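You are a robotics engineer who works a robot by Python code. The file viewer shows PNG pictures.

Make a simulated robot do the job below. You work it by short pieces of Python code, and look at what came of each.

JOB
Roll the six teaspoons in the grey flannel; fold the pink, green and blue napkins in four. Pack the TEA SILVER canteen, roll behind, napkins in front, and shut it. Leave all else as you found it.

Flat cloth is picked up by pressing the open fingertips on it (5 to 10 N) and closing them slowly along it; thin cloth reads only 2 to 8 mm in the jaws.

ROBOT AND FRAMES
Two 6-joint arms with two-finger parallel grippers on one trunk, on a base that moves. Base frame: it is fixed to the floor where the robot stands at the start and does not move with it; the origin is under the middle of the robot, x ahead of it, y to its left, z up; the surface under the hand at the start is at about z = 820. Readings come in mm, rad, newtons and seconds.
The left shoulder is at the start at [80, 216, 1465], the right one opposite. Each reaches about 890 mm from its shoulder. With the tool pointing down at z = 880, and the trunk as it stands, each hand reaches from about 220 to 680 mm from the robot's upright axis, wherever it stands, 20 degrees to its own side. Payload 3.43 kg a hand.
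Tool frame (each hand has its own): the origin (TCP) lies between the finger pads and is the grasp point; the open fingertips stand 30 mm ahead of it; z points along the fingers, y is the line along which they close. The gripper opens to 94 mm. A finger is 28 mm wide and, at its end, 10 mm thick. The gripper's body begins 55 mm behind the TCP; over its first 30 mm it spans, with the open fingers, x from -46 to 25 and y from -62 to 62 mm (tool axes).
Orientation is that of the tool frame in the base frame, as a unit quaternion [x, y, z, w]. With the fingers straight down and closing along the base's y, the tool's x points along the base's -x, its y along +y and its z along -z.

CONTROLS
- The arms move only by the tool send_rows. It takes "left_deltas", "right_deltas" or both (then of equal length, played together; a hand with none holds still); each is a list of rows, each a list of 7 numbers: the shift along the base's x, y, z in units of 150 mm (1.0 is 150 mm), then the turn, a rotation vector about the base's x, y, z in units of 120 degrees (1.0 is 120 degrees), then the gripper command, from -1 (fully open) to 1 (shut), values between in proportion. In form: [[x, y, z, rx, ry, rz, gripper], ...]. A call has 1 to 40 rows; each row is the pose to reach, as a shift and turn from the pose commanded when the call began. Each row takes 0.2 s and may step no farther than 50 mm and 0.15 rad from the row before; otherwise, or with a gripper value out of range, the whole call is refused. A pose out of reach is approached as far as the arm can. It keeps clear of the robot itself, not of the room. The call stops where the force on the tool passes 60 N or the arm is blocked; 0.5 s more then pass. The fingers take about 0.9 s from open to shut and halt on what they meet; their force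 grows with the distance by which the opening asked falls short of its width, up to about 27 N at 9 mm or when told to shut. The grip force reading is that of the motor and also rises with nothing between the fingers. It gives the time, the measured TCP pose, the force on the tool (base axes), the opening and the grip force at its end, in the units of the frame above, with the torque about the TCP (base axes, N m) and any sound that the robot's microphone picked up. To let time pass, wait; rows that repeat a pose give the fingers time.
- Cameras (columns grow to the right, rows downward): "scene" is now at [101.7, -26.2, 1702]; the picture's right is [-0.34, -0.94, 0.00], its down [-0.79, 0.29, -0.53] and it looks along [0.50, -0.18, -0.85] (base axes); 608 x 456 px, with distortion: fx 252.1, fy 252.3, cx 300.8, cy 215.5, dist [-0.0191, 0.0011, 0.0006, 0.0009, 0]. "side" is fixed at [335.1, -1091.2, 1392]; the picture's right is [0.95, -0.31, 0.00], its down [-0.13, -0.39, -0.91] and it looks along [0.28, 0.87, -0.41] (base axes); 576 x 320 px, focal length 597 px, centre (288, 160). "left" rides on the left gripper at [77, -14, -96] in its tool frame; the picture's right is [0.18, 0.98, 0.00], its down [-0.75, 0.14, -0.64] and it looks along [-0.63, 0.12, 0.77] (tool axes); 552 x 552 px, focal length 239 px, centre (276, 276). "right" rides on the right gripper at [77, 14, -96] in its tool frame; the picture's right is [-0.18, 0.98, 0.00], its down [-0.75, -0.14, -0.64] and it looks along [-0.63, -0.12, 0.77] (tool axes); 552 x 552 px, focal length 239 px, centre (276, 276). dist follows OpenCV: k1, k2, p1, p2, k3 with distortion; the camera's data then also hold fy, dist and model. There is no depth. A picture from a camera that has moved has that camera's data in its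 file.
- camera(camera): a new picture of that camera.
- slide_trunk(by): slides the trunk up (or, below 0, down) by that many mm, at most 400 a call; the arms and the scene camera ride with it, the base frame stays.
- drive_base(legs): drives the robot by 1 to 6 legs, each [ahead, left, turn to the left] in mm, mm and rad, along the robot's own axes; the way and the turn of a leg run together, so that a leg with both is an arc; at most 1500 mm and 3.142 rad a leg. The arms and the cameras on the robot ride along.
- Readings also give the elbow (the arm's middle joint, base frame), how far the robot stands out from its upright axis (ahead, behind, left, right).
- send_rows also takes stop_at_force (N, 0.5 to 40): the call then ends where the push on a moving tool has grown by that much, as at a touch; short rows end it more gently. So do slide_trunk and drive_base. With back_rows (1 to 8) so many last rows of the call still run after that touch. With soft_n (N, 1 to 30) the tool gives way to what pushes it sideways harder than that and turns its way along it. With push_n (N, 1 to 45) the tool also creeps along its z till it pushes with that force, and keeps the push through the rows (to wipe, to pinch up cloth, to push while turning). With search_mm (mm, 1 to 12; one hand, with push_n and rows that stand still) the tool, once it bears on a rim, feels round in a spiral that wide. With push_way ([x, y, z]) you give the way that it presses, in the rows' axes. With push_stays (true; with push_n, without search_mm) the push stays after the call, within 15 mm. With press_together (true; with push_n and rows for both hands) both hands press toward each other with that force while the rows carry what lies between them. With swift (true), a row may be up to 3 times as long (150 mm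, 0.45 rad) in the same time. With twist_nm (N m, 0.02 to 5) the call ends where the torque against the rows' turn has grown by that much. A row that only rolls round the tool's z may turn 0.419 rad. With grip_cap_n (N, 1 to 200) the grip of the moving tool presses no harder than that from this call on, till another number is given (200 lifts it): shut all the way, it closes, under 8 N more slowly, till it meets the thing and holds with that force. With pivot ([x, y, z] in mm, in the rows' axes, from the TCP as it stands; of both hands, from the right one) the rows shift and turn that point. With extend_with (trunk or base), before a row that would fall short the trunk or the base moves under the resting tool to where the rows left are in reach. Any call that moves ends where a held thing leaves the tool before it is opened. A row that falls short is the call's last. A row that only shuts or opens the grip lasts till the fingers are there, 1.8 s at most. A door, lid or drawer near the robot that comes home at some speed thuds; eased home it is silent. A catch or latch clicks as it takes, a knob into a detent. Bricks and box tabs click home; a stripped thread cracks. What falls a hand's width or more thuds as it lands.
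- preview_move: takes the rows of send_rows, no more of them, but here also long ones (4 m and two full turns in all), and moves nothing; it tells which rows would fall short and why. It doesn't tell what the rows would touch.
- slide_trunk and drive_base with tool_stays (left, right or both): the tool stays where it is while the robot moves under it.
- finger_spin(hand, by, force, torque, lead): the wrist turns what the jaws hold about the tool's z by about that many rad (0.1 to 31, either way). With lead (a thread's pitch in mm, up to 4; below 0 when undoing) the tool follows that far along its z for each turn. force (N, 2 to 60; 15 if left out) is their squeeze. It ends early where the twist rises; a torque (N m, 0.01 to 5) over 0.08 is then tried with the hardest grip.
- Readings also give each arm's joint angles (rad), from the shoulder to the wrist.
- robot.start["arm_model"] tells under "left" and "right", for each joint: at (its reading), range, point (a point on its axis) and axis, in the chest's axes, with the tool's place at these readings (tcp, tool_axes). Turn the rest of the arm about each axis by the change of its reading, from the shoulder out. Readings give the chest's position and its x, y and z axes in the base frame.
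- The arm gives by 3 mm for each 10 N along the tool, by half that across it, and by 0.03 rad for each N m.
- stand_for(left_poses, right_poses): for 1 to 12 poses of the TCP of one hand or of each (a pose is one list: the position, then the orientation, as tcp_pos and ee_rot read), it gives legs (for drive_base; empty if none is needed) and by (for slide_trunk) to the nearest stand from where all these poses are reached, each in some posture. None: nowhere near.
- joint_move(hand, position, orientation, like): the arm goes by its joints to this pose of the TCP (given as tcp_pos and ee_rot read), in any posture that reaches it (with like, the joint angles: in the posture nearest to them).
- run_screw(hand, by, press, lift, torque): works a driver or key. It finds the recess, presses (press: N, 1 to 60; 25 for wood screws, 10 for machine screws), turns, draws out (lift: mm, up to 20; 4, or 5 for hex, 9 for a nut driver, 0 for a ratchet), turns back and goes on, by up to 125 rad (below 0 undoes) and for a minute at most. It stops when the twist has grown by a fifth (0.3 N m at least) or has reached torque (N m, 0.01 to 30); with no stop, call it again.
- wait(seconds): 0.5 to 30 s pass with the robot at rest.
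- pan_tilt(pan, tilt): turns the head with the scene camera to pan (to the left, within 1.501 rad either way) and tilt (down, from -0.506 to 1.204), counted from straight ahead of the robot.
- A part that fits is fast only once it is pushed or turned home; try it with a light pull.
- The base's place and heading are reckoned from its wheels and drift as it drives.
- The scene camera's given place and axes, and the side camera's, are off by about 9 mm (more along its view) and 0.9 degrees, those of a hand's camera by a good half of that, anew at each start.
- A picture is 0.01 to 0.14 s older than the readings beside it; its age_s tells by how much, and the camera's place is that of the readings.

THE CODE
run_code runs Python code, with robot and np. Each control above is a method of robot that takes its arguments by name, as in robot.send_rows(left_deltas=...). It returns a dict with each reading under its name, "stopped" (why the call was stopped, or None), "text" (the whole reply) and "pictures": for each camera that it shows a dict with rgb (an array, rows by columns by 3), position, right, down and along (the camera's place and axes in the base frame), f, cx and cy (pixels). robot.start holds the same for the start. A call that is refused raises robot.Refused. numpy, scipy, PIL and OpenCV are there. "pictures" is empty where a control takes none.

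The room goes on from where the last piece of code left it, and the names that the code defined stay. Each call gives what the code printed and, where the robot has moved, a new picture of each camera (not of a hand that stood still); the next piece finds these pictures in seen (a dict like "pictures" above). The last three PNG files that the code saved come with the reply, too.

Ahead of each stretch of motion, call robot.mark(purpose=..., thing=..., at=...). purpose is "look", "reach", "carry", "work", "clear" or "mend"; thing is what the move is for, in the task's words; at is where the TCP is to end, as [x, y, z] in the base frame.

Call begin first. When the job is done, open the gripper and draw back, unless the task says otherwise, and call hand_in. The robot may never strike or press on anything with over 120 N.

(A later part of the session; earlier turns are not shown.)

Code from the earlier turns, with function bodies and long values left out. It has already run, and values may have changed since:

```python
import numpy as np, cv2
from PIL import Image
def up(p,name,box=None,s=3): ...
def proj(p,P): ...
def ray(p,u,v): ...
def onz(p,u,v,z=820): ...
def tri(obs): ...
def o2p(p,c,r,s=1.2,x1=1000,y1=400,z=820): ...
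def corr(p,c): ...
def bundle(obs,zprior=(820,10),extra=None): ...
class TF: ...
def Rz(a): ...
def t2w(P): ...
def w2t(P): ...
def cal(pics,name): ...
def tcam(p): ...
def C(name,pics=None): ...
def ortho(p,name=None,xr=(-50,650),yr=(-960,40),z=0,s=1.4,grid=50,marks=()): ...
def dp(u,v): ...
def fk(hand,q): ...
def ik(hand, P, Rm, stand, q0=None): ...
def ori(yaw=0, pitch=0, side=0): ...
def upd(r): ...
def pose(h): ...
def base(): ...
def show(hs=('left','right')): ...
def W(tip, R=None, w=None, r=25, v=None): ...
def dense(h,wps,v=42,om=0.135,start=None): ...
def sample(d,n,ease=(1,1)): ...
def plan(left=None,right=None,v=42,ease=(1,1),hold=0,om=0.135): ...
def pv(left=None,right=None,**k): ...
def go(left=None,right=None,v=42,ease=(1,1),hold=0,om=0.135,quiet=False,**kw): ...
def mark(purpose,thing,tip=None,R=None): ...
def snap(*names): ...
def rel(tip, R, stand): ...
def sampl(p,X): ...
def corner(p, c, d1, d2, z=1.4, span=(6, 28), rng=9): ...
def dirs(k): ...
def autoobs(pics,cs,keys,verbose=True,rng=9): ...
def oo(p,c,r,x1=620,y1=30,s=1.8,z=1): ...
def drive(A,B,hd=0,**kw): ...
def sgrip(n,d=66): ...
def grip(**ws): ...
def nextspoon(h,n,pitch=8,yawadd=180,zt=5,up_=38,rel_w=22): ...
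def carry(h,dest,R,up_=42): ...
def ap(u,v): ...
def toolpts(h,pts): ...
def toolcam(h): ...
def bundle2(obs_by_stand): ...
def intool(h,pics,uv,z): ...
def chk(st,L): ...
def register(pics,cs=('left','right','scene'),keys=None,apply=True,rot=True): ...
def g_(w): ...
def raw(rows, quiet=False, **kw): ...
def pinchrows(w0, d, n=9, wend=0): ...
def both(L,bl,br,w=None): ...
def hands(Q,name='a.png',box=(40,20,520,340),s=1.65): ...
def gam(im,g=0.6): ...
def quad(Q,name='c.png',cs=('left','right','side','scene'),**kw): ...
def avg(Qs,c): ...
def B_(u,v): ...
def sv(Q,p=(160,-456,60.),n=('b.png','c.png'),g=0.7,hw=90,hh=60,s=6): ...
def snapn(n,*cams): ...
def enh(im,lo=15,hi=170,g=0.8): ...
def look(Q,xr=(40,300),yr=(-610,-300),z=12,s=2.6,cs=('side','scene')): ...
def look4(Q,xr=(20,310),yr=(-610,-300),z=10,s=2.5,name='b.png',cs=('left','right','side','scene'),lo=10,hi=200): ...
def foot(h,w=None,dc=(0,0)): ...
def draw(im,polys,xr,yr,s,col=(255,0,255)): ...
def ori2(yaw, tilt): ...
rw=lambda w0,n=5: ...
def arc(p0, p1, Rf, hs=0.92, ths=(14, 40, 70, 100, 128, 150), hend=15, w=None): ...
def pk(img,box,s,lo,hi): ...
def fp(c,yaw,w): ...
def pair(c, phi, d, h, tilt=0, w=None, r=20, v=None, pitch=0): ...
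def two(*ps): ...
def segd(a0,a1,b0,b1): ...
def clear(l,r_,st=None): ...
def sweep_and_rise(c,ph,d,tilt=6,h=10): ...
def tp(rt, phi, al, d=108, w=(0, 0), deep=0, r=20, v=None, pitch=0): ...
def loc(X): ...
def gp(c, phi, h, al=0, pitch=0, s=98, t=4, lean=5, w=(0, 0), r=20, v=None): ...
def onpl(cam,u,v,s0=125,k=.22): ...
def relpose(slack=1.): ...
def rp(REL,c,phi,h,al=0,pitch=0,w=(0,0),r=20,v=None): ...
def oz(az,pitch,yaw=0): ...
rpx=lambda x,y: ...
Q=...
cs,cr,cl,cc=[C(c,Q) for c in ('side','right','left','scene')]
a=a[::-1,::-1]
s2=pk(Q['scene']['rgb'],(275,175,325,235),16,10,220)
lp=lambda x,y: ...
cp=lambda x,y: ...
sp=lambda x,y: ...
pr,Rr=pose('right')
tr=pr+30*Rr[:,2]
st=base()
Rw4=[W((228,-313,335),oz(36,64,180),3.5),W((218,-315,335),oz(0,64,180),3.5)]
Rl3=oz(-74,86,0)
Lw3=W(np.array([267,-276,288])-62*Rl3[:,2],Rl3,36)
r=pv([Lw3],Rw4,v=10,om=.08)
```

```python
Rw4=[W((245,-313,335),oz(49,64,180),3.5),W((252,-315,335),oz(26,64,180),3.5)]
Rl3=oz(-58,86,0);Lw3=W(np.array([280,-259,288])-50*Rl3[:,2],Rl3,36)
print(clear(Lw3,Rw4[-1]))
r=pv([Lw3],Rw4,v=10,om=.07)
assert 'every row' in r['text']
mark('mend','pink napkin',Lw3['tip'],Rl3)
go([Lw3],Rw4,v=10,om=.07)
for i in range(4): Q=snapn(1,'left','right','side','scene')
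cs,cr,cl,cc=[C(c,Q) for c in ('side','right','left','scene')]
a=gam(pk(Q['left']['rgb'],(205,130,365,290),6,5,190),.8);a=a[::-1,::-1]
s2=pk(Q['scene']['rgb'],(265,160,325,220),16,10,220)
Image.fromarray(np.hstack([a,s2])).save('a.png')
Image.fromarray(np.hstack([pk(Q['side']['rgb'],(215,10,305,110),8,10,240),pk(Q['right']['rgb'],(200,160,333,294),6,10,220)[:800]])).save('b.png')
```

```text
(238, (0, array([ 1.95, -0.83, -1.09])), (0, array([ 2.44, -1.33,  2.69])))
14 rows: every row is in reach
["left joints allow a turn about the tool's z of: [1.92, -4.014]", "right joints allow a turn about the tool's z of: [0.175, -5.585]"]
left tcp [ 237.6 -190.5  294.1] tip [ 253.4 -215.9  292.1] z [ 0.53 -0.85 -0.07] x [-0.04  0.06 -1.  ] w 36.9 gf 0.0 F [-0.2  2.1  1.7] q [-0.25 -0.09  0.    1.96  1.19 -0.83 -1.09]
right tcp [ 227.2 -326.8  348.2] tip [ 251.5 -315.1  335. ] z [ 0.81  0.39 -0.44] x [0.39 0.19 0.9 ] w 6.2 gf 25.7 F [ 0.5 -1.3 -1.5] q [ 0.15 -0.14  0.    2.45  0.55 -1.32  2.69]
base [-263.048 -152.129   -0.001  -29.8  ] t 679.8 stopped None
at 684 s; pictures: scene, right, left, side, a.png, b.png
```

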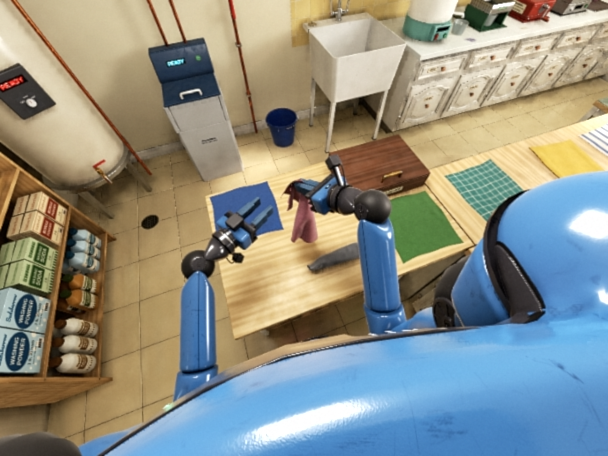

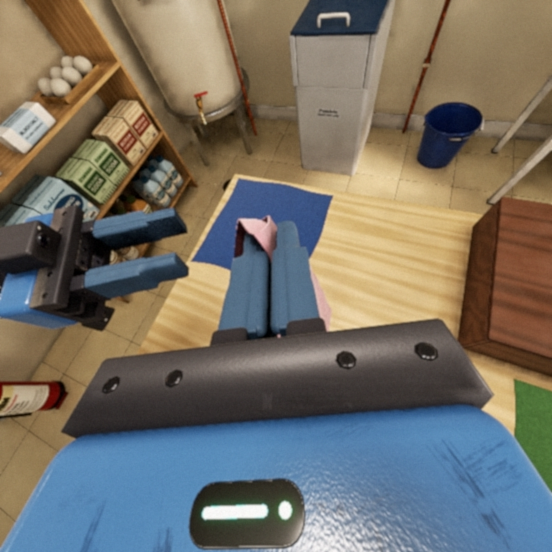

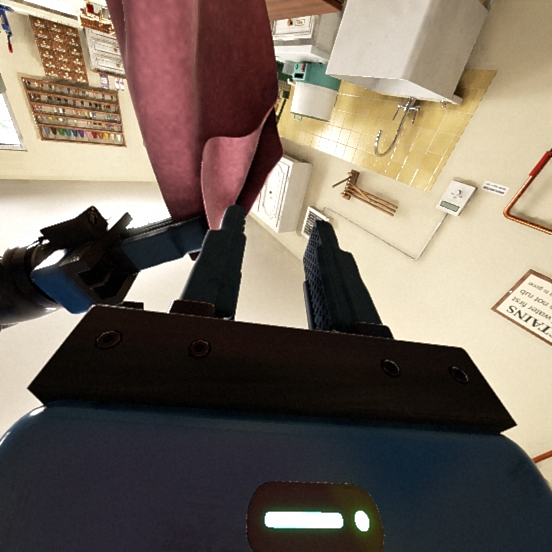

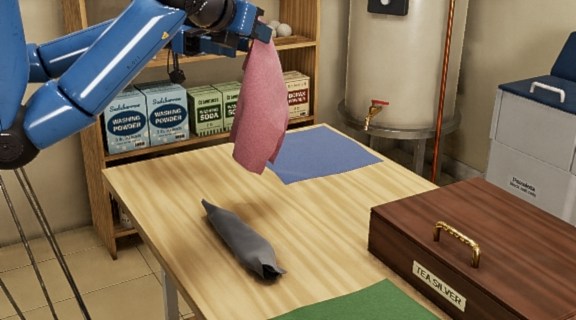

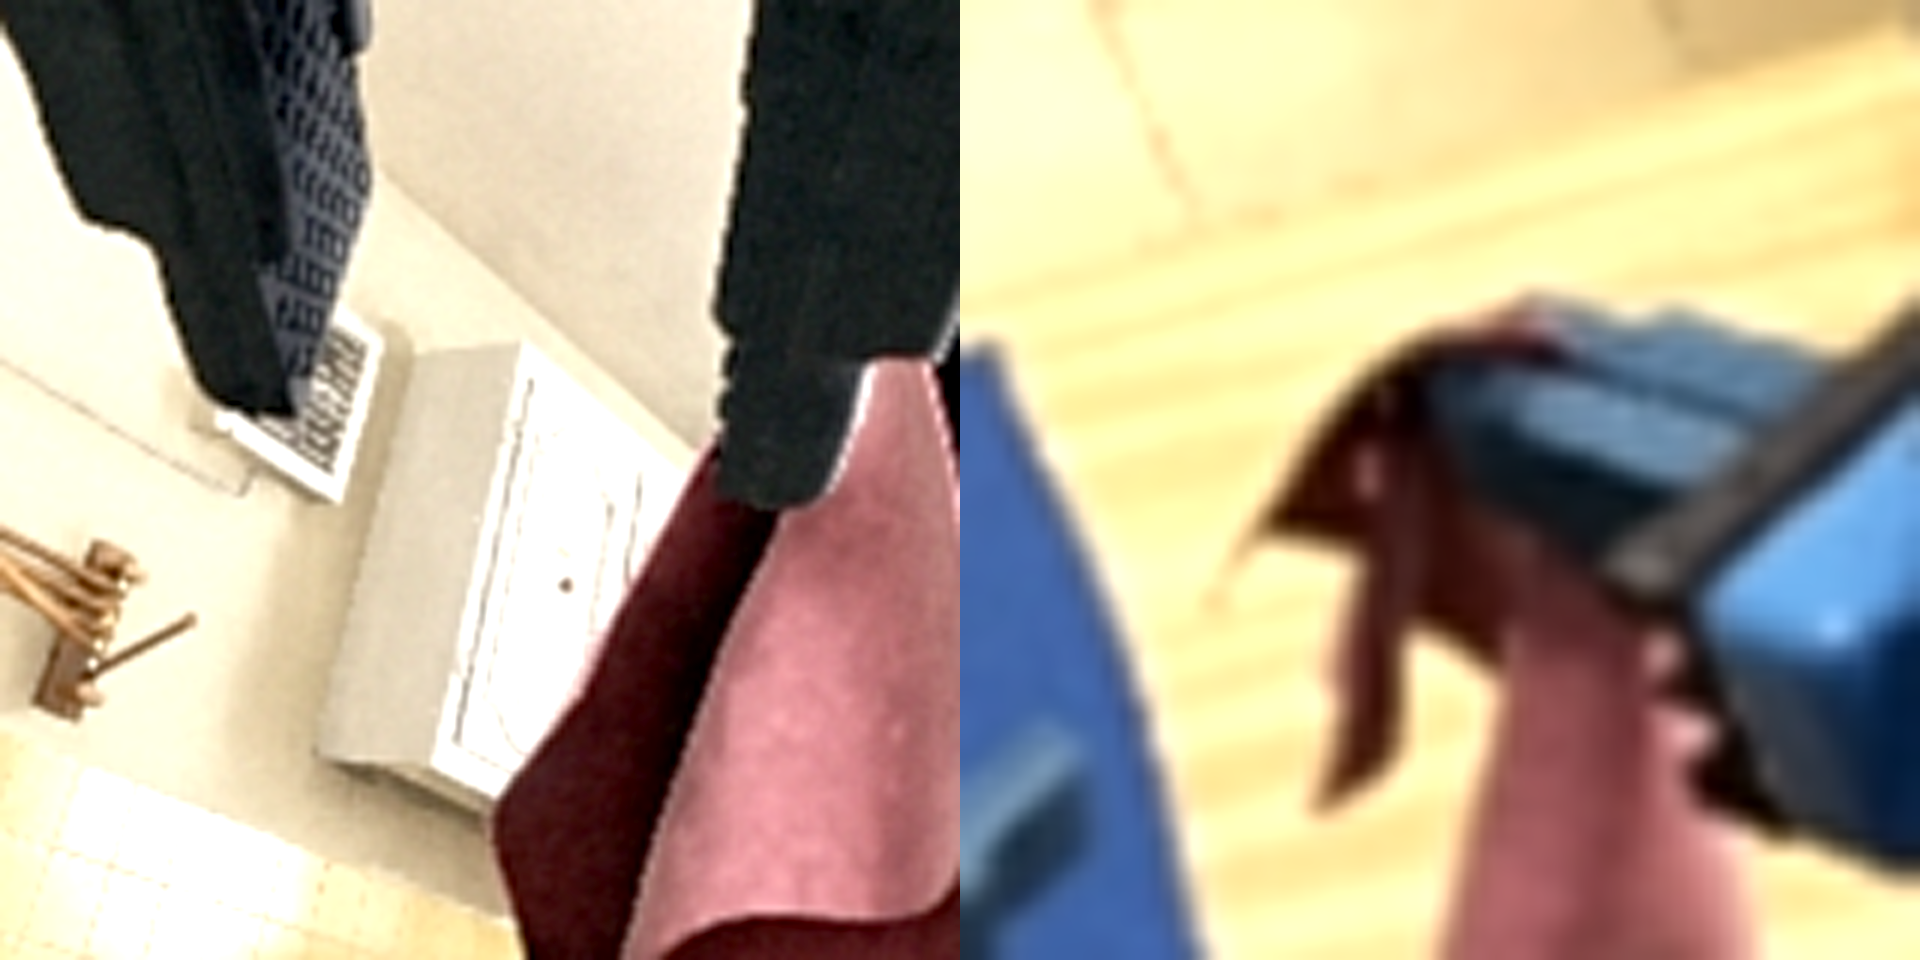

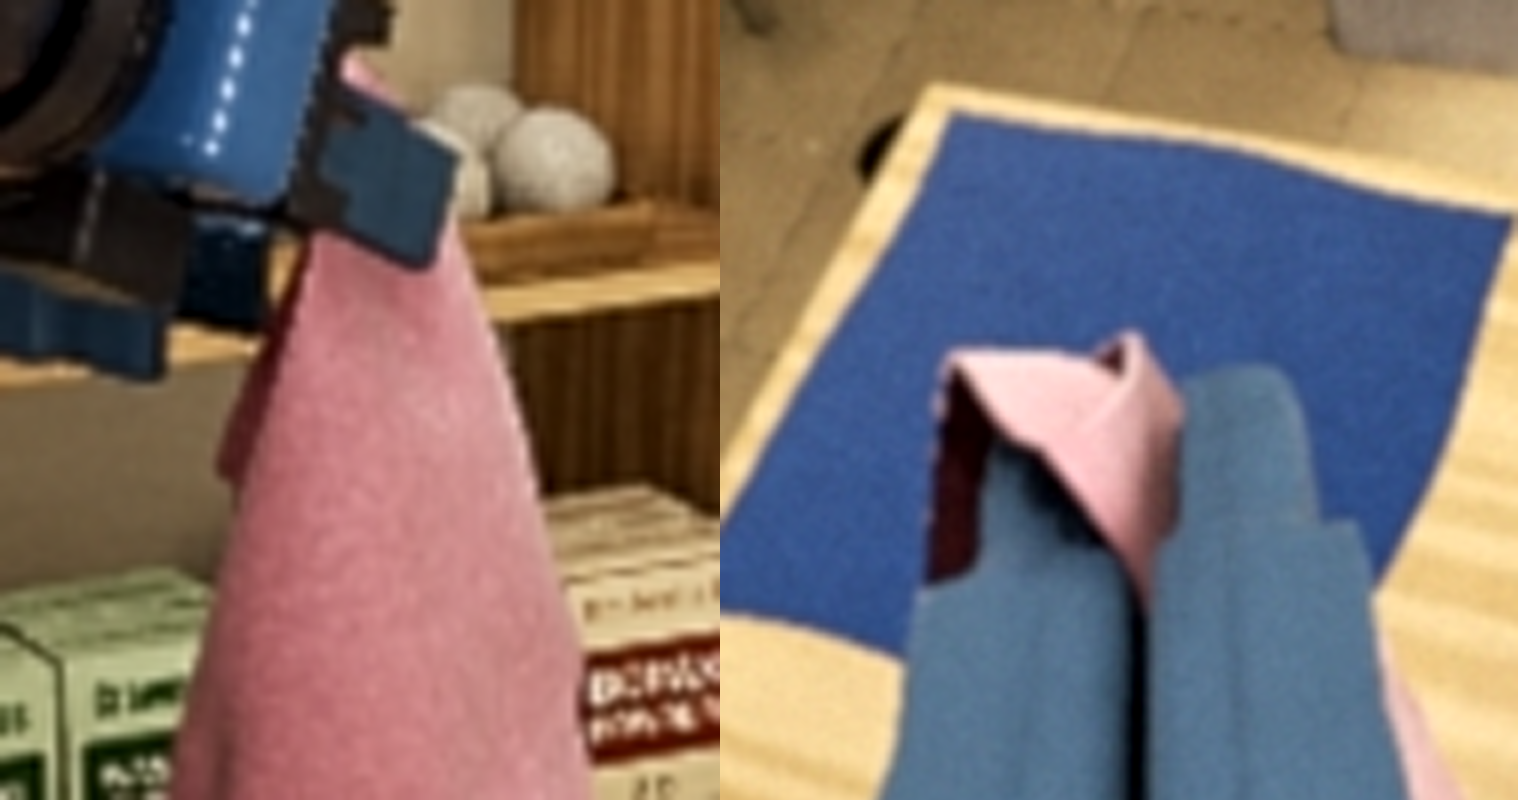

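```python
Q=snapn(2,'left','right','side','scene')
cs,cr,cl,cc=[C(c,Q) for c in ('side','right','left','scene')]
a=gam(pk(Q['left']['rgb'],(150,60,340,260),4.8,5,170),.7);a=np.ascontiguousarray(a[::-1,::-1])
for uv,col in (((280.75,198.25),(255,255,0)),((287.4,210.75),(0,255,255)),((284,193),(0,255,0))):
    for h in range(230,300,10):
        X=onz(cc,*uv,h);u=proj(cl,X);print(col,X.round(),u.round())
        cv2.circle(a,(int((340-u[0])*4.8),int((260-u[1])*4.8)),4,col,1)
s2=pk(Q['scene']['rgb'],(265,160,325,220),16,10,220)
Image.fromarray(np.hstack([a,s2])).save('a.png')
```

```text
(255, 255, 0) [ 306. -271.  230.] [311. 111.]
(255, 255, 0) [ 299. -269.  240.] [301. 126.]
(255, 255, 0) [ 292. -268.  250.] [291. 142.]
(255, 255, 0) [ 284. -266.  260.] [281. 157.]
(255, 255, 0) [ 277. -265.  270.] [271. 171.]
(255, 255, 0) [ 269. -263.  280.] [261. 186.]
(255, 255, 0) [ 262. -262.  290.] [251. 201.]
(0, 255, 255) [ 254. -275.  230.] [241.  95.]
(0, 255, 255) [ 247. -274.  240.] [231. 113.]
(0, 255, 255) [ 241. -272.  250.] [221. 131.]
(0, 255, 255) [ 234. -271.  260.] [211. 149.]
(0, 255, 255) [ 228. -269.  270.] [201. 166.]
(0, 255, 255) [ 221. -267.  280.] [191. 183.]
(0, 255, 255) [ 214. -266.  290.] [182. 200.]
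(0, 255, 0) [ 322. -287.  230.] [314. 112.]
(0, 255, 0) [ 315. -285.  240.] [305. 126.]
(0, 255, 0) [ 307. -284.  250.] [295. 139.]
(0, 255, 0) [ 300. -282.  260.] [286. 153.]
(0, 255, 0) [ 292. -280.  270.] [277. 166.]
(0, 255, 0) [ 284. -278.  280.] [268. 180.]
(0, 255, 0) [ 277. -277.  290.] [259. 193.]
at 684 s; pictures: a.png
```

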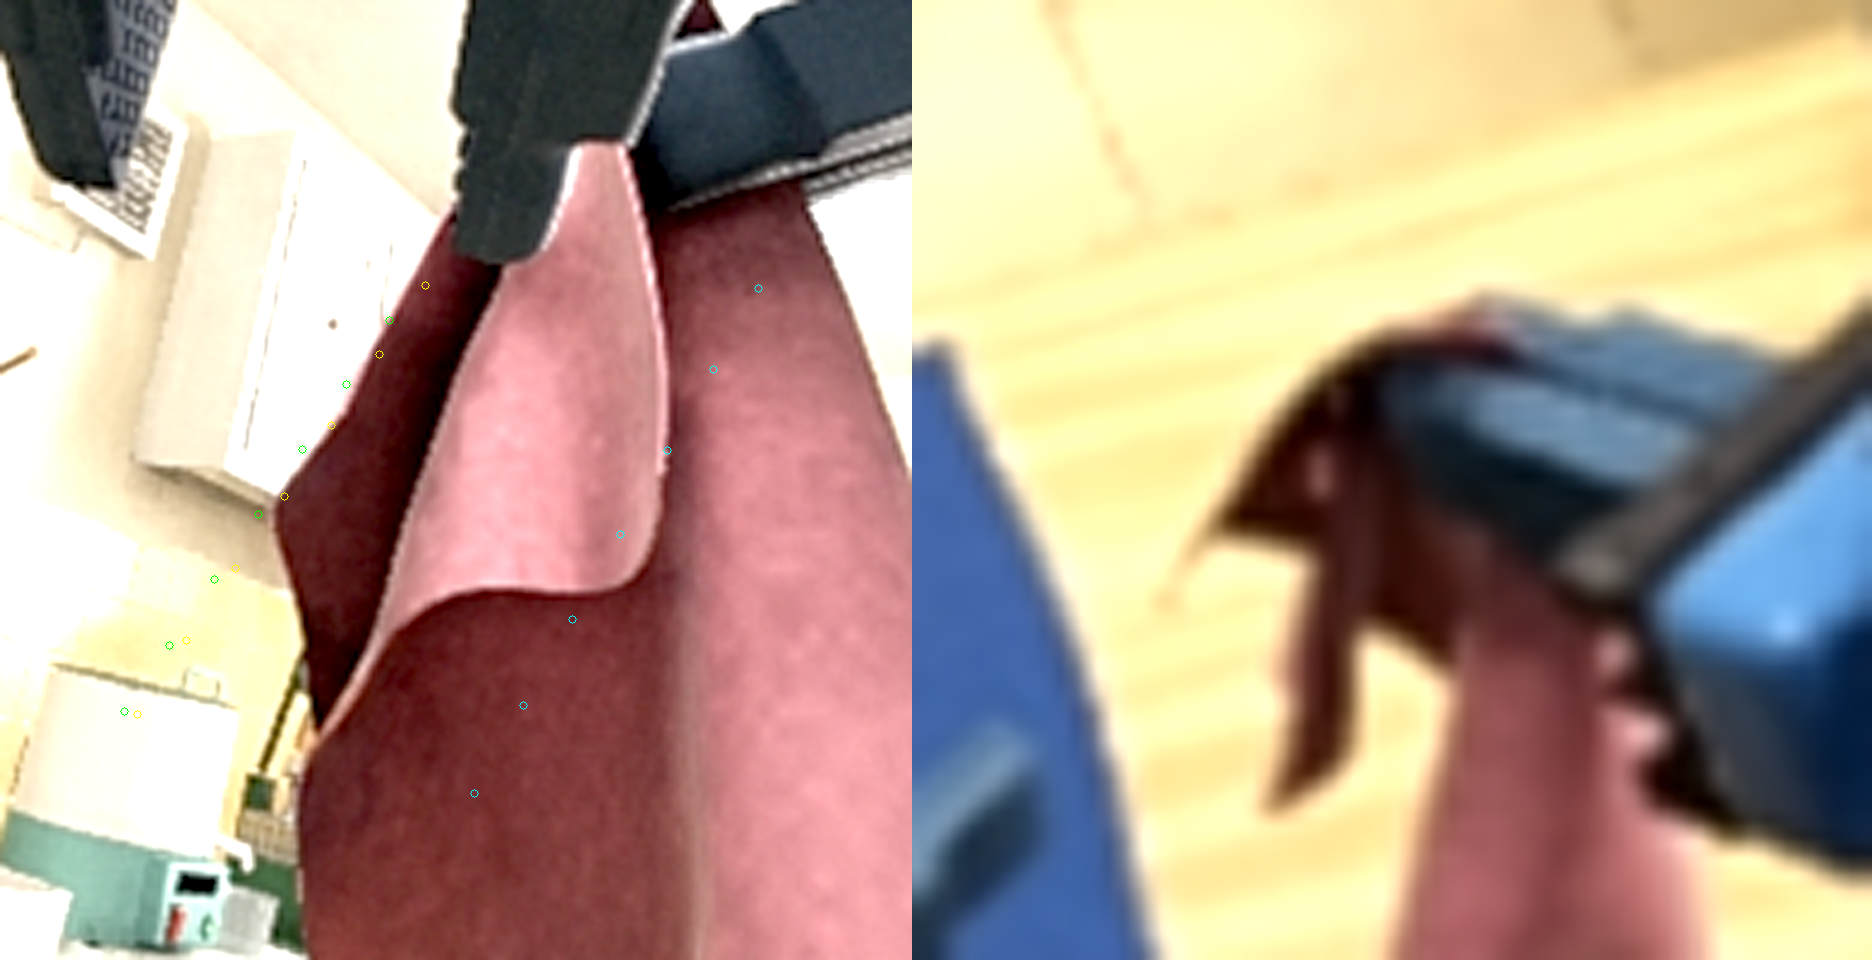

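```python
zz=np.array([.63,-.76,-.15]);zz/=np.linalg.norm(zz)
xx=-np.array([-.11,-.28,.95]);xx-=zz*(xx@zz);xx/=np.linalg.norm(xx)
Rg=np.stack([xx,np.cross(zz,xx),zz],1);nn=Rg[:,1]*np.sign(Rg[:,1][0]);print(Rg.round(2),nn.round(2))
tg=np.array([290,-286,282.])+7*nn
path=[W(tg-45*zz,Rg,28,r=10),W(tg,Rg,28,v=8)]
pr,Rr=pose('right');print(clear(path[-1],W(pr+30*Rr[:,2],Rr)))
r=pv(path,None,v=14);assert 'every row' in r['text']
mark('mend','pink napkin',tg,Rg)
go(path,None,v=14)
Q=snapn(2,'left','right','side','scene')
a=gam(pk(Q['left']['rgb'],(190,120,370,320),4.8,5,170),.7);a=np.ascontiguousarray(a[::-1,::-1])
s2=pk(Q['scene']['rgb'],(260,165,320,225),16,10,220)
Image.fromarray(np.hstack([a,s2])).save('a.png')
```

```text
[[ 0.11  0.77  0.63]
 [ 0.28  0.58 -0.76]
 [-0.95  0.26 -0.15]] [0.77 0.58 0.26]
(179, (0, array([ 1.84, -0.62, -0.98])), (0, array([ 2.45, -1.32,  2.69])))
10 rows: every row is in reach
["left joints allow a turn about the tool's z of: [1.92, -4.014]"]
left tcp [ 276.7 -260.1  288. ] tip [ 295.6 -283.   283.4] z [ 0.63 -0.76 -0.15] x [ 0.11  0.28 -0.95] w 28.1 gf 0.0 F [-0.3  0.3  1.2] q [-0.47  0.04  0.    1.84  0.74 -0.62 -0.97]
base [-263.048 -152.129   -0.001  -29.8  ] t 685.9 stopped None
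at 686 s; pictures: scene, left, side, a.png
```

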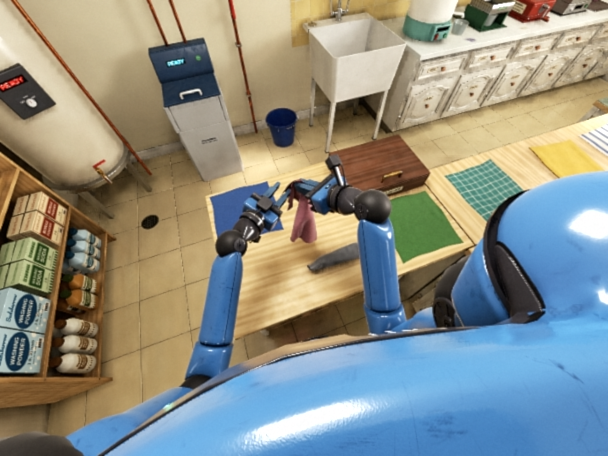

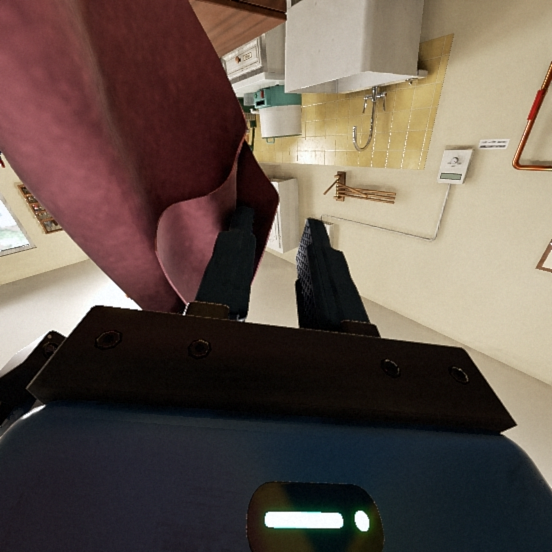

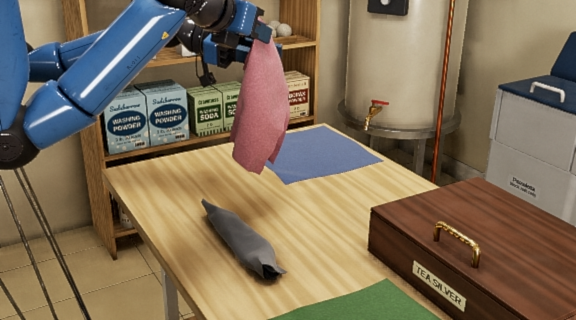

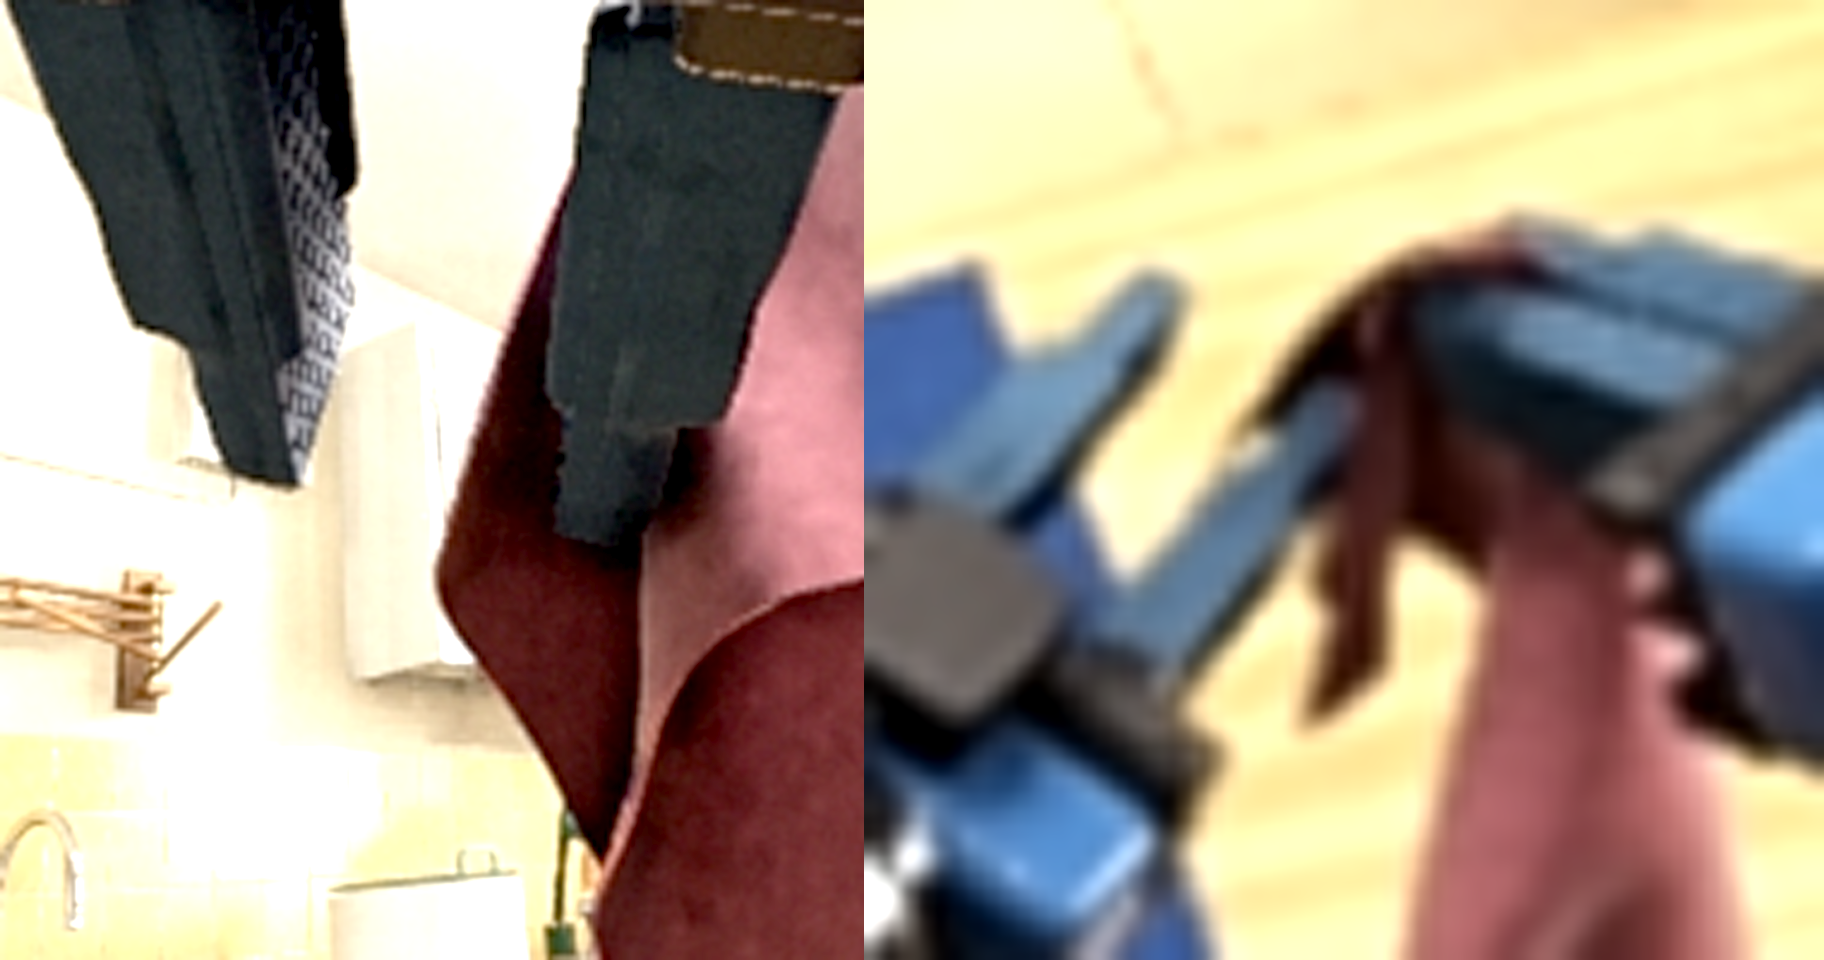

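```python
cl0=cl;cl=C('left',Q)
pl,Rl=pose('left');tl=pl+30*Rl[:,2]
for n,uv in (('vertex',(340-277/4.8,260-512/4.8)),('kink',(340-345/4.8,260-412/4.8))):
    X,e=tri([(cl0,*uv),(cl,370-438/4.8,320-580/4.8)]);print(n,X.round(),(Rl.T@(X-tl)).round(),round(np.linalg.norm(X-(pr+30*Rr[:,2]))),e)
X,e=tri([(cl0,340-318/4.8,260-735/4.8),(cl,370-602/4.8,320-862/4.8)]);print(X.round(),(Rl.T@(X-tl)).round(),e)
Q=snapn(3,'right');Image.fromarray(gam(pk(Q['right']['rgb'],(150,150,330,300),6,5,200),.8)).save('a.png')
```

```text
vertex [ 273. -249.  254.] [ 35.  -5. -36.] 107 [array([ 1.1, -0.4]), array([-1.6,  1.1])]
kink [ 224. -186.  243.] [  58.  -10. -113.] 161 [array([  5.6, -23.5]), array([  1.8, 105.5])]
[ 196. -146.  231.] [  78.  -10. -159.] [array([3.9, 4.3]), array([-10244.6,      2.8])]
at 686 s; pictures: a.png
```

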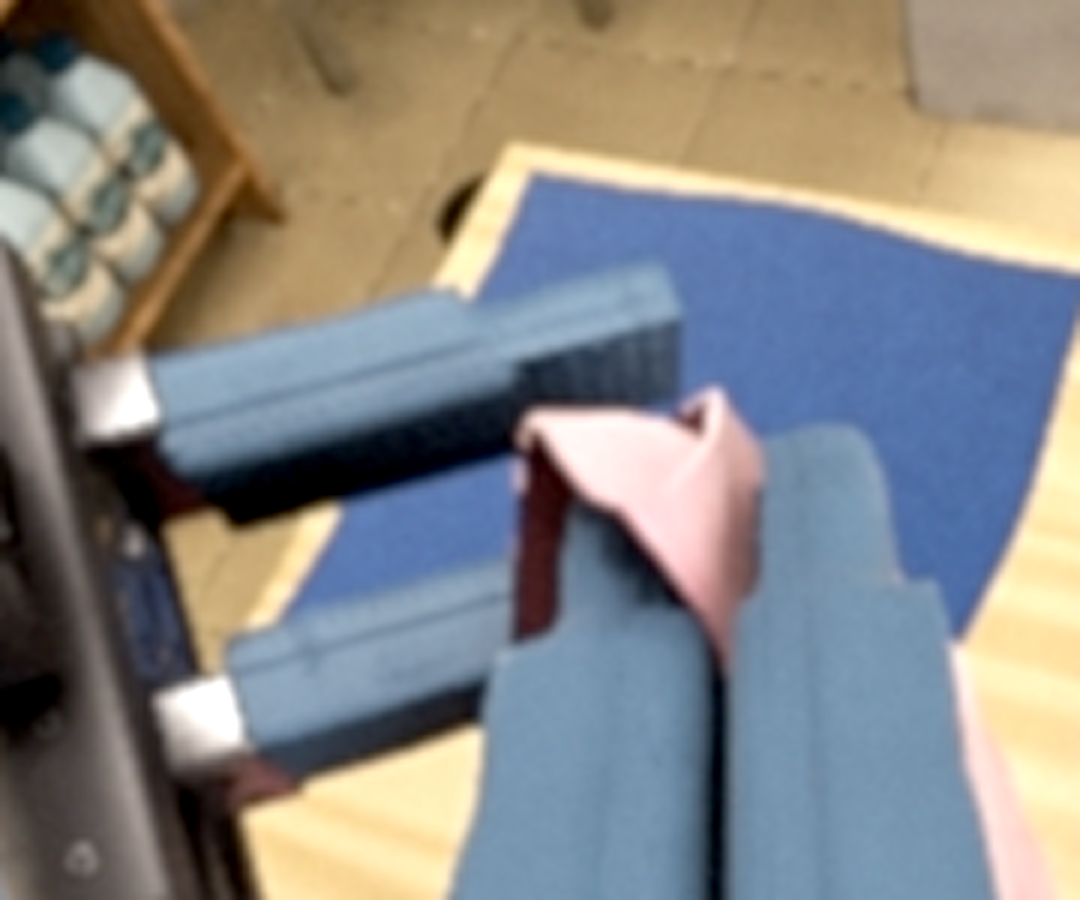

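```python
print(proj(cl,np.array([285.5,-266.5,258])).round(1))
tg2=tl+10*Rl[:,0]+7*Rl[:,2]
go([W(tg2,Rl,24)],None,v=5)
grip(left=0)
Q=snapn(2,'left','scene')
a=gam(pk(Q['left']['rgb'],(190,120,370,320),4.8,5,170),.7);a=np.ascontiguousarray(a[::-1,::-1])
s2=pk(Q['scene']['rgb'],(260,165,320,225),16,10,220)
Image.fromarray(np.hstack([a,s2])).save('a.png')
```

```text
[274.5 197.1]
["left joints allow a turn about the tool's z of: [1.92, -4.014]"]
left tcp [ 282.5 -262.3  277.7] tip [ 301.4 -285.2  273.1] z [ 0.63 -0.76 -0.15] x [ 0.11  0.28 -0.95] w 25.0 gf 0.0 F [-0.2  0.6  2.2] q [-0.47  0.06  0.    1.8   0.77 -0.6  -1.01]
base [-263.048 -152.129   -0.001  -29.8  ] t 687.3 stopped None
['left_mean force: [-0.71, 0.04, 2.07]', 'right_mean force: [1.27, -1.06, -1.64]']
left tcp [ 282.1 -262.2  277.5] tip [ 301.  -285.1  272.9] z [ 0.63 -0.76 -0.15] x [ 0.11  0.28 -0.95] w 1.8 gf 26.5 F [-1.1 -0.3  2.2] q [-0.47  0.06  0.    1.8   0.78 -0.6  -1.02]
base [-263.048 -152.129   -0.002  -29.8  ] t 688.3 stopped None
at 690 s; pictures: scene, left, side, a.png
```

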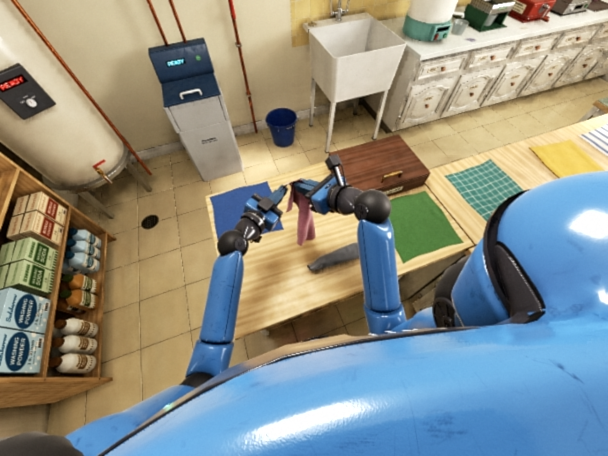

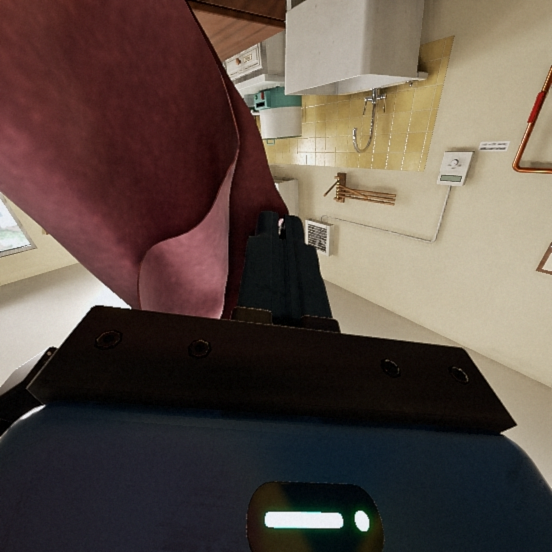

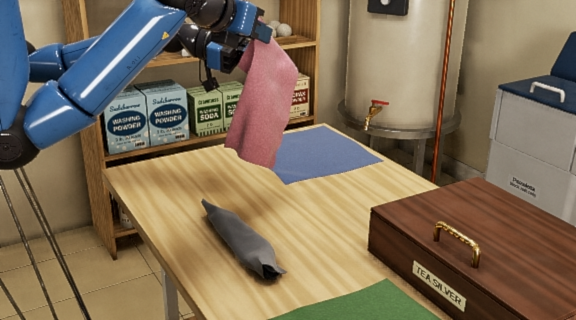

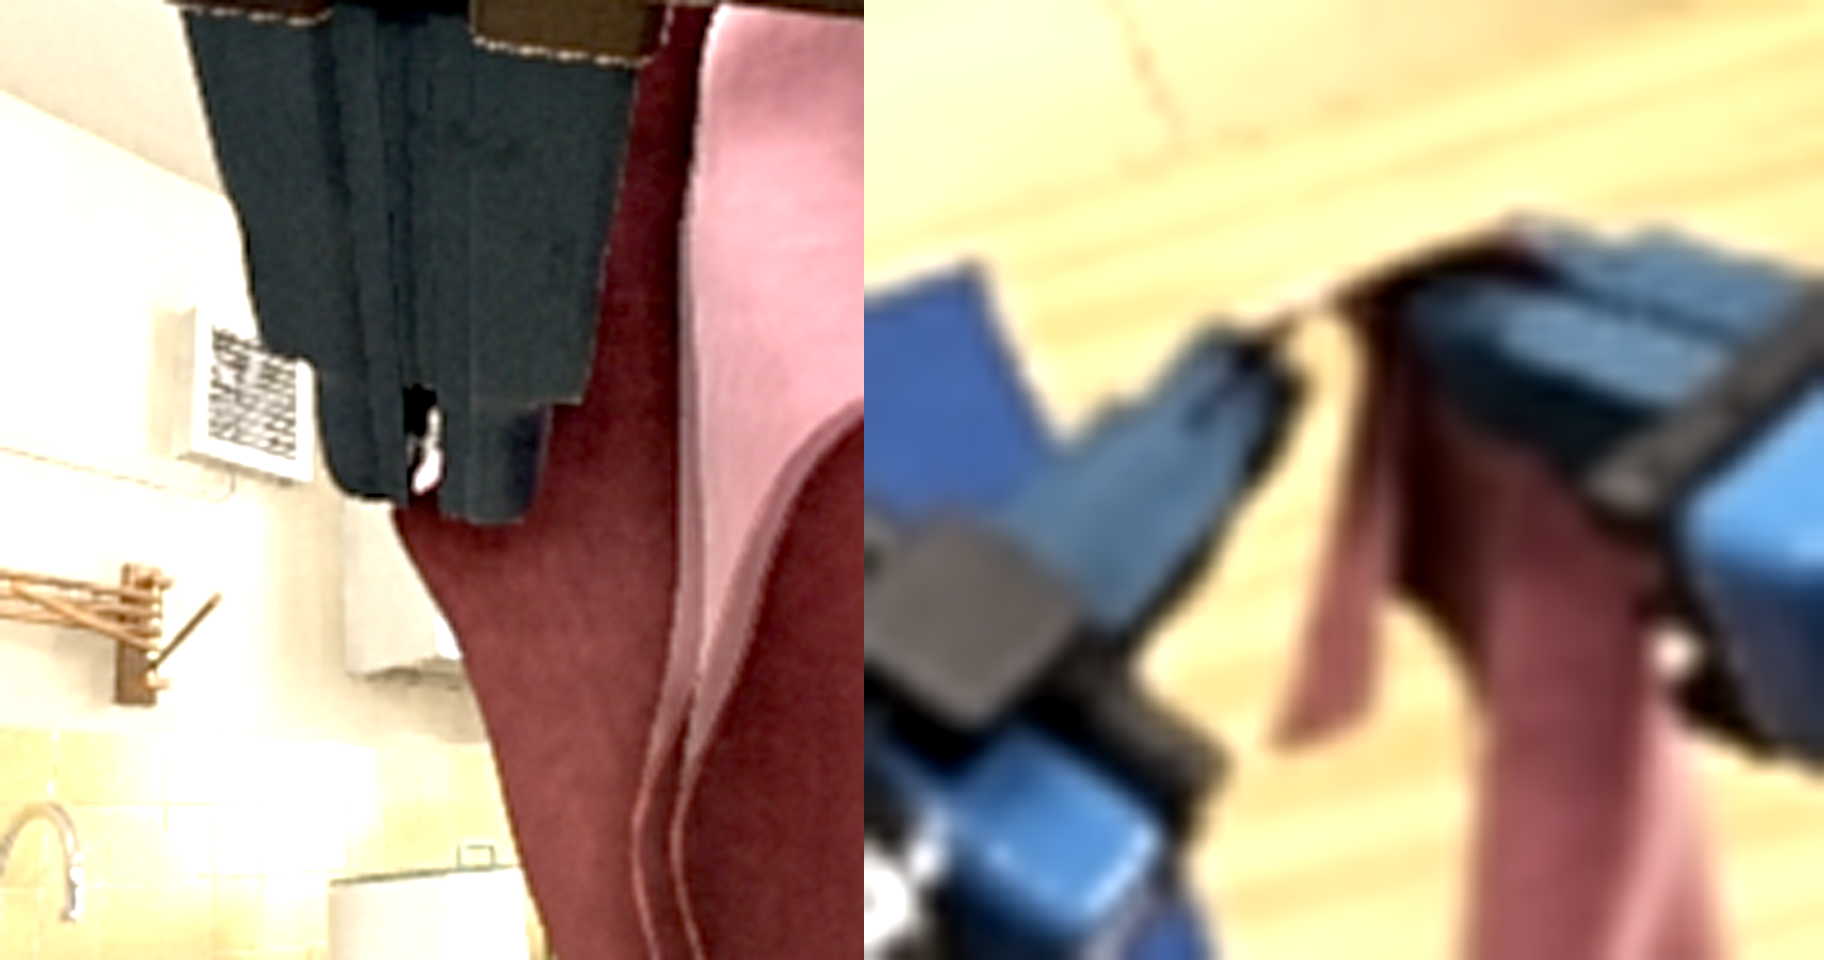

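```python
pl,Rl=pose('left');tl=pl+30*Rl[:,2];pr,Rr=pose('right');tr=pr+30*Rr[:,2]
mark('mend','pink napkin',(300,-190,405),ori(-90,52))
grip(right=34)
Lp=[W(tl+[8,14,25],Rl,0,r=10,v=7),W((305,-215,360),oz(-28,62,-35),0,r=30),W((300,-190,405),ori(-90,52),0)]
Rp=[W(tr-55*Rr[:,2],Rr,40,r=20),W((200,-385,310),oz(45,70,115),44,r=30),W((215,-400,260),oz(55,76,60),44)]
print(clear(Lp[1],Rp[1]),clear(Lp[-1],Rp[-1]))
r=pv(Lp,Rp,v=20,om=.14);assert 'every row' in r['text']
go(Lp,Rp,v=20,om=.14,ease=(1,0))
Rp=[W((250,-385,195),oz(68,85,0),40)]
r=pv(None,Rp,v=20,om=.14);assert 'every row' in r['text']
go(None,Rp,v=20,om=.14,ease=(0,1))
for i in range(5): Q=snapn(1,'left','right','side','scene')
```

```text
['left_mean force: [-0.62, -0.27, 1.81]', 'right_mean force: [1.4, -0.65, -1.38]']
right tcp [ 227.9 -326.8  348.8] tip [ 252.2 -315.2  335.7] z [ 0.81  0.39 -0.44] x [0.39 0.19 0.9 ] w 34.3 gf 0.0 F [ 0.8 -0.9 -1. ] q [ 0.15 -0.14  0.    2.45  0.56 -1.32  2.69]
base [-263.048 -152.129   -0.001  -29.8  ] t 690.8 stopped None
(300, (0, array([ 2.18, -1.3 , -0.58])), (0, array([ 2.25, -1.65, -3.  ]))) (348, (0, array([ 2.13, -1.77, -1.21])), (0, array([ 1.9 , -1.72, -2.32])))
19 rows: right hand would fall short: row 3, 9, 10, 11, 12, 13, 14, 15, 16, 17, 18, 19 (row 3: joint 3 at its end (1 is at the shoulder); short by 5.0 mm and 0.0 rad; another posture of the arm reaches the last pose; with extend_with the robot looks for a place from which the rows are in reach)
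Traceback (most recent call last):
  File "code242", line 8, in <module>
    r=pv(Lp,Rp,v=20,om=.14);assert 'every row' in r['text']
                                   ^^^^^^^^^^^^^^^^^^^^^^^^
AssertionError
at 691 s; pictures: scene, right, side
```

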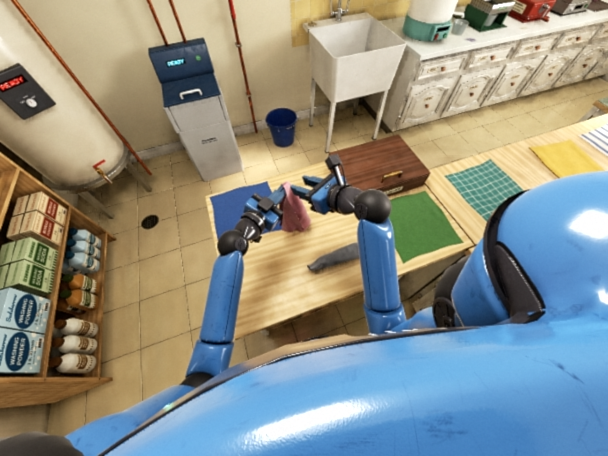

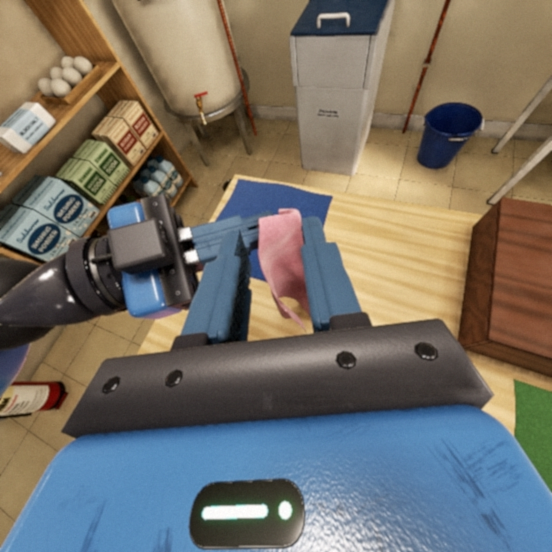

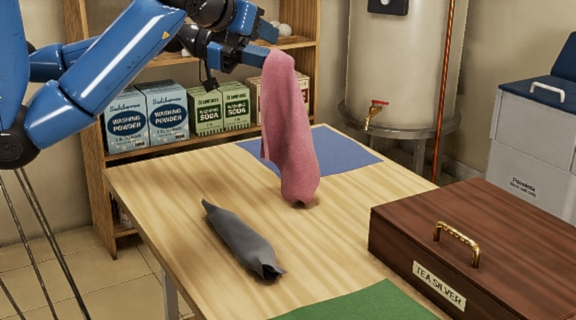

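```python
Rp=[W(tr+[-2,-45,-5],oz(40,66,190),40,r=20),W((235,-390,300),oz(55,72,245),44,r=30),W((230,-400,255),oz(62,78,295),44)]
print(clear(Lp[1],Rp[1]),clear(Lp[-1],Rp[-1]))
r=pv(Lp,Rp,v=20,om=.14);assert 'every row' in r['text']
go(Lp,Rp,v=20,om=.14,ease=(1,0))
Rp=[W((250,-385,195),oz(68,85,0),40)]
r=pv(None,Rp,v=20,om=.14);assert 'every row' in r['text']
go(None,Rp,v=20,om=.14,ease=(0,1))
for i in range(5): Q=snapn(1,'left','right','side','scene')
```

```text
(308, (0, array([ 2.18, -1.3 , -0.58])), (0, array([ 2.01, -1.72,  0.91]))) (354, (0, array([ 2.13, -1.77, -1.21])), (0, array([ 1.75, -1.78, -0.21])))
19 rows: every row is in reach
["left joints allow a turn about the tool's z of: [1.745, -4.189]", "right joints allow a turn about the tool's z of: [3.142, -2.793]"]
left tcp [ 276.3 -189.9  424.1] tip [ 299.9 -190.   405.6] z [ 0.79 -0.   -0.62] x [ 0.  1. -0.] w 1.8 gf 27.0 F [-0.9 -0.8 -0.1] q [-0.7   0.44  0.    2.14 -0.55 -1.78 -1.21]
right tcp [ 215.8 -425.7  260.7] tip [ 229.7 -399.9  254.4] z [ 0.46  0.86 -0.21] x [-0.84  0.35 -0.41] w 43.4 gf 0.1 F [ 2.2 -2.2 -1.1] q [ 0.66  0.08  0.    1.76  1.41 -1.78 -0.21]
base [-263.048 -152.129   -0.002  -29.8  ] t 698.5 stopped None
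10 rows: every row is in reach
["right joints allow a turn about the tool's z of: [4.538, -1.222]"]
right tcp [ 238.9 -412.9  197.6] tip [ 250.1 -385.2  195. ] z [ 0.37  0.92 -0.09] x [-0.03 -0.08 -1.  ] w 40.3 gf 0.2 F [ 1.2 -2.6 -1.9] q [ 0.59  0.18  0.    1.36  1.47 -1.78 -1.63]
base [-263.048 -152.129   -0.002  -29.8  ] t 701.3 stopped None
at 701 s; pictures: scene, right, left, side
```

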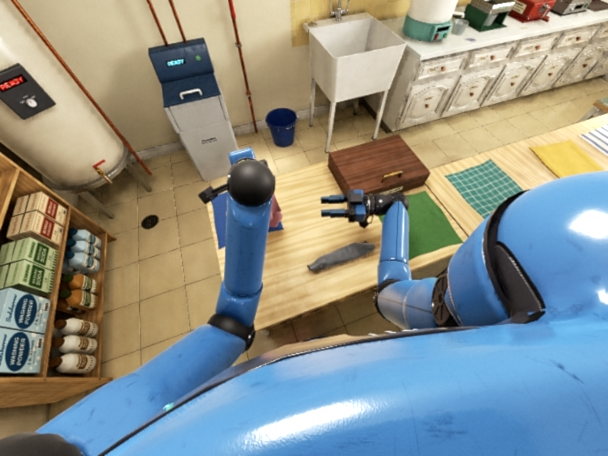

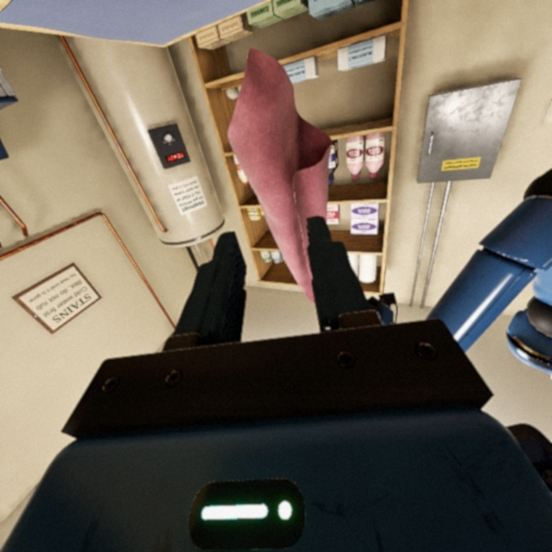

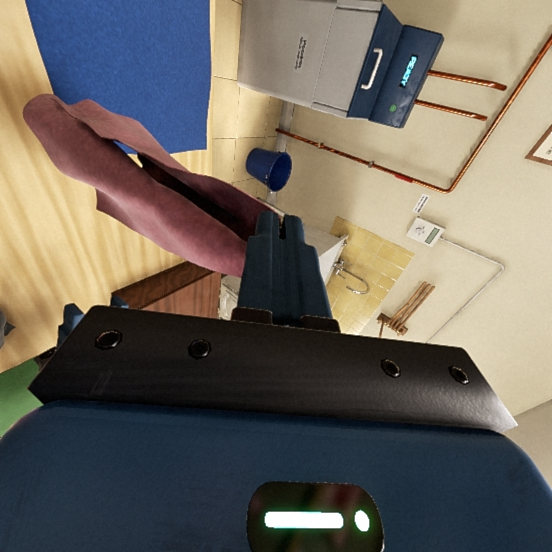

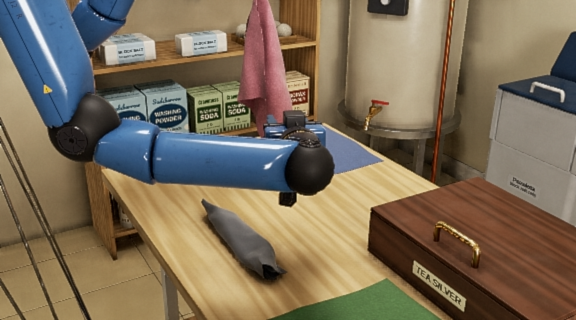

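```python
Q=snapn(4,'left','right','side','scene')
cs,cr,cl,cc=[C(c,Q) for c in ('side','right','left','scene')]
a=gam(pk(Q['right']['rgb'],(205,35,355,315),3.7,15,200),.8);a=np.ascontiguousarray(a[::-1,::-1])
b=gam(pk(Q['left']['rgb'],(10,60,300,319),4,5,170),.7)
Image.fromarray(np.hstack([a[:1030],b[:1030]])).save('a.png')
s1=pk(Q['side']['rgb'],(220,0,310,150),6.6,10,240)
s2=pk(Q['scene']['rgb'],(255,180,305,240),16.5,10,220)
Image.fromarray(np.hstack([s1[:985],s2[:985]])).save('b.png')
```

```text
at 701 s; pictures: a.png, b.png
```

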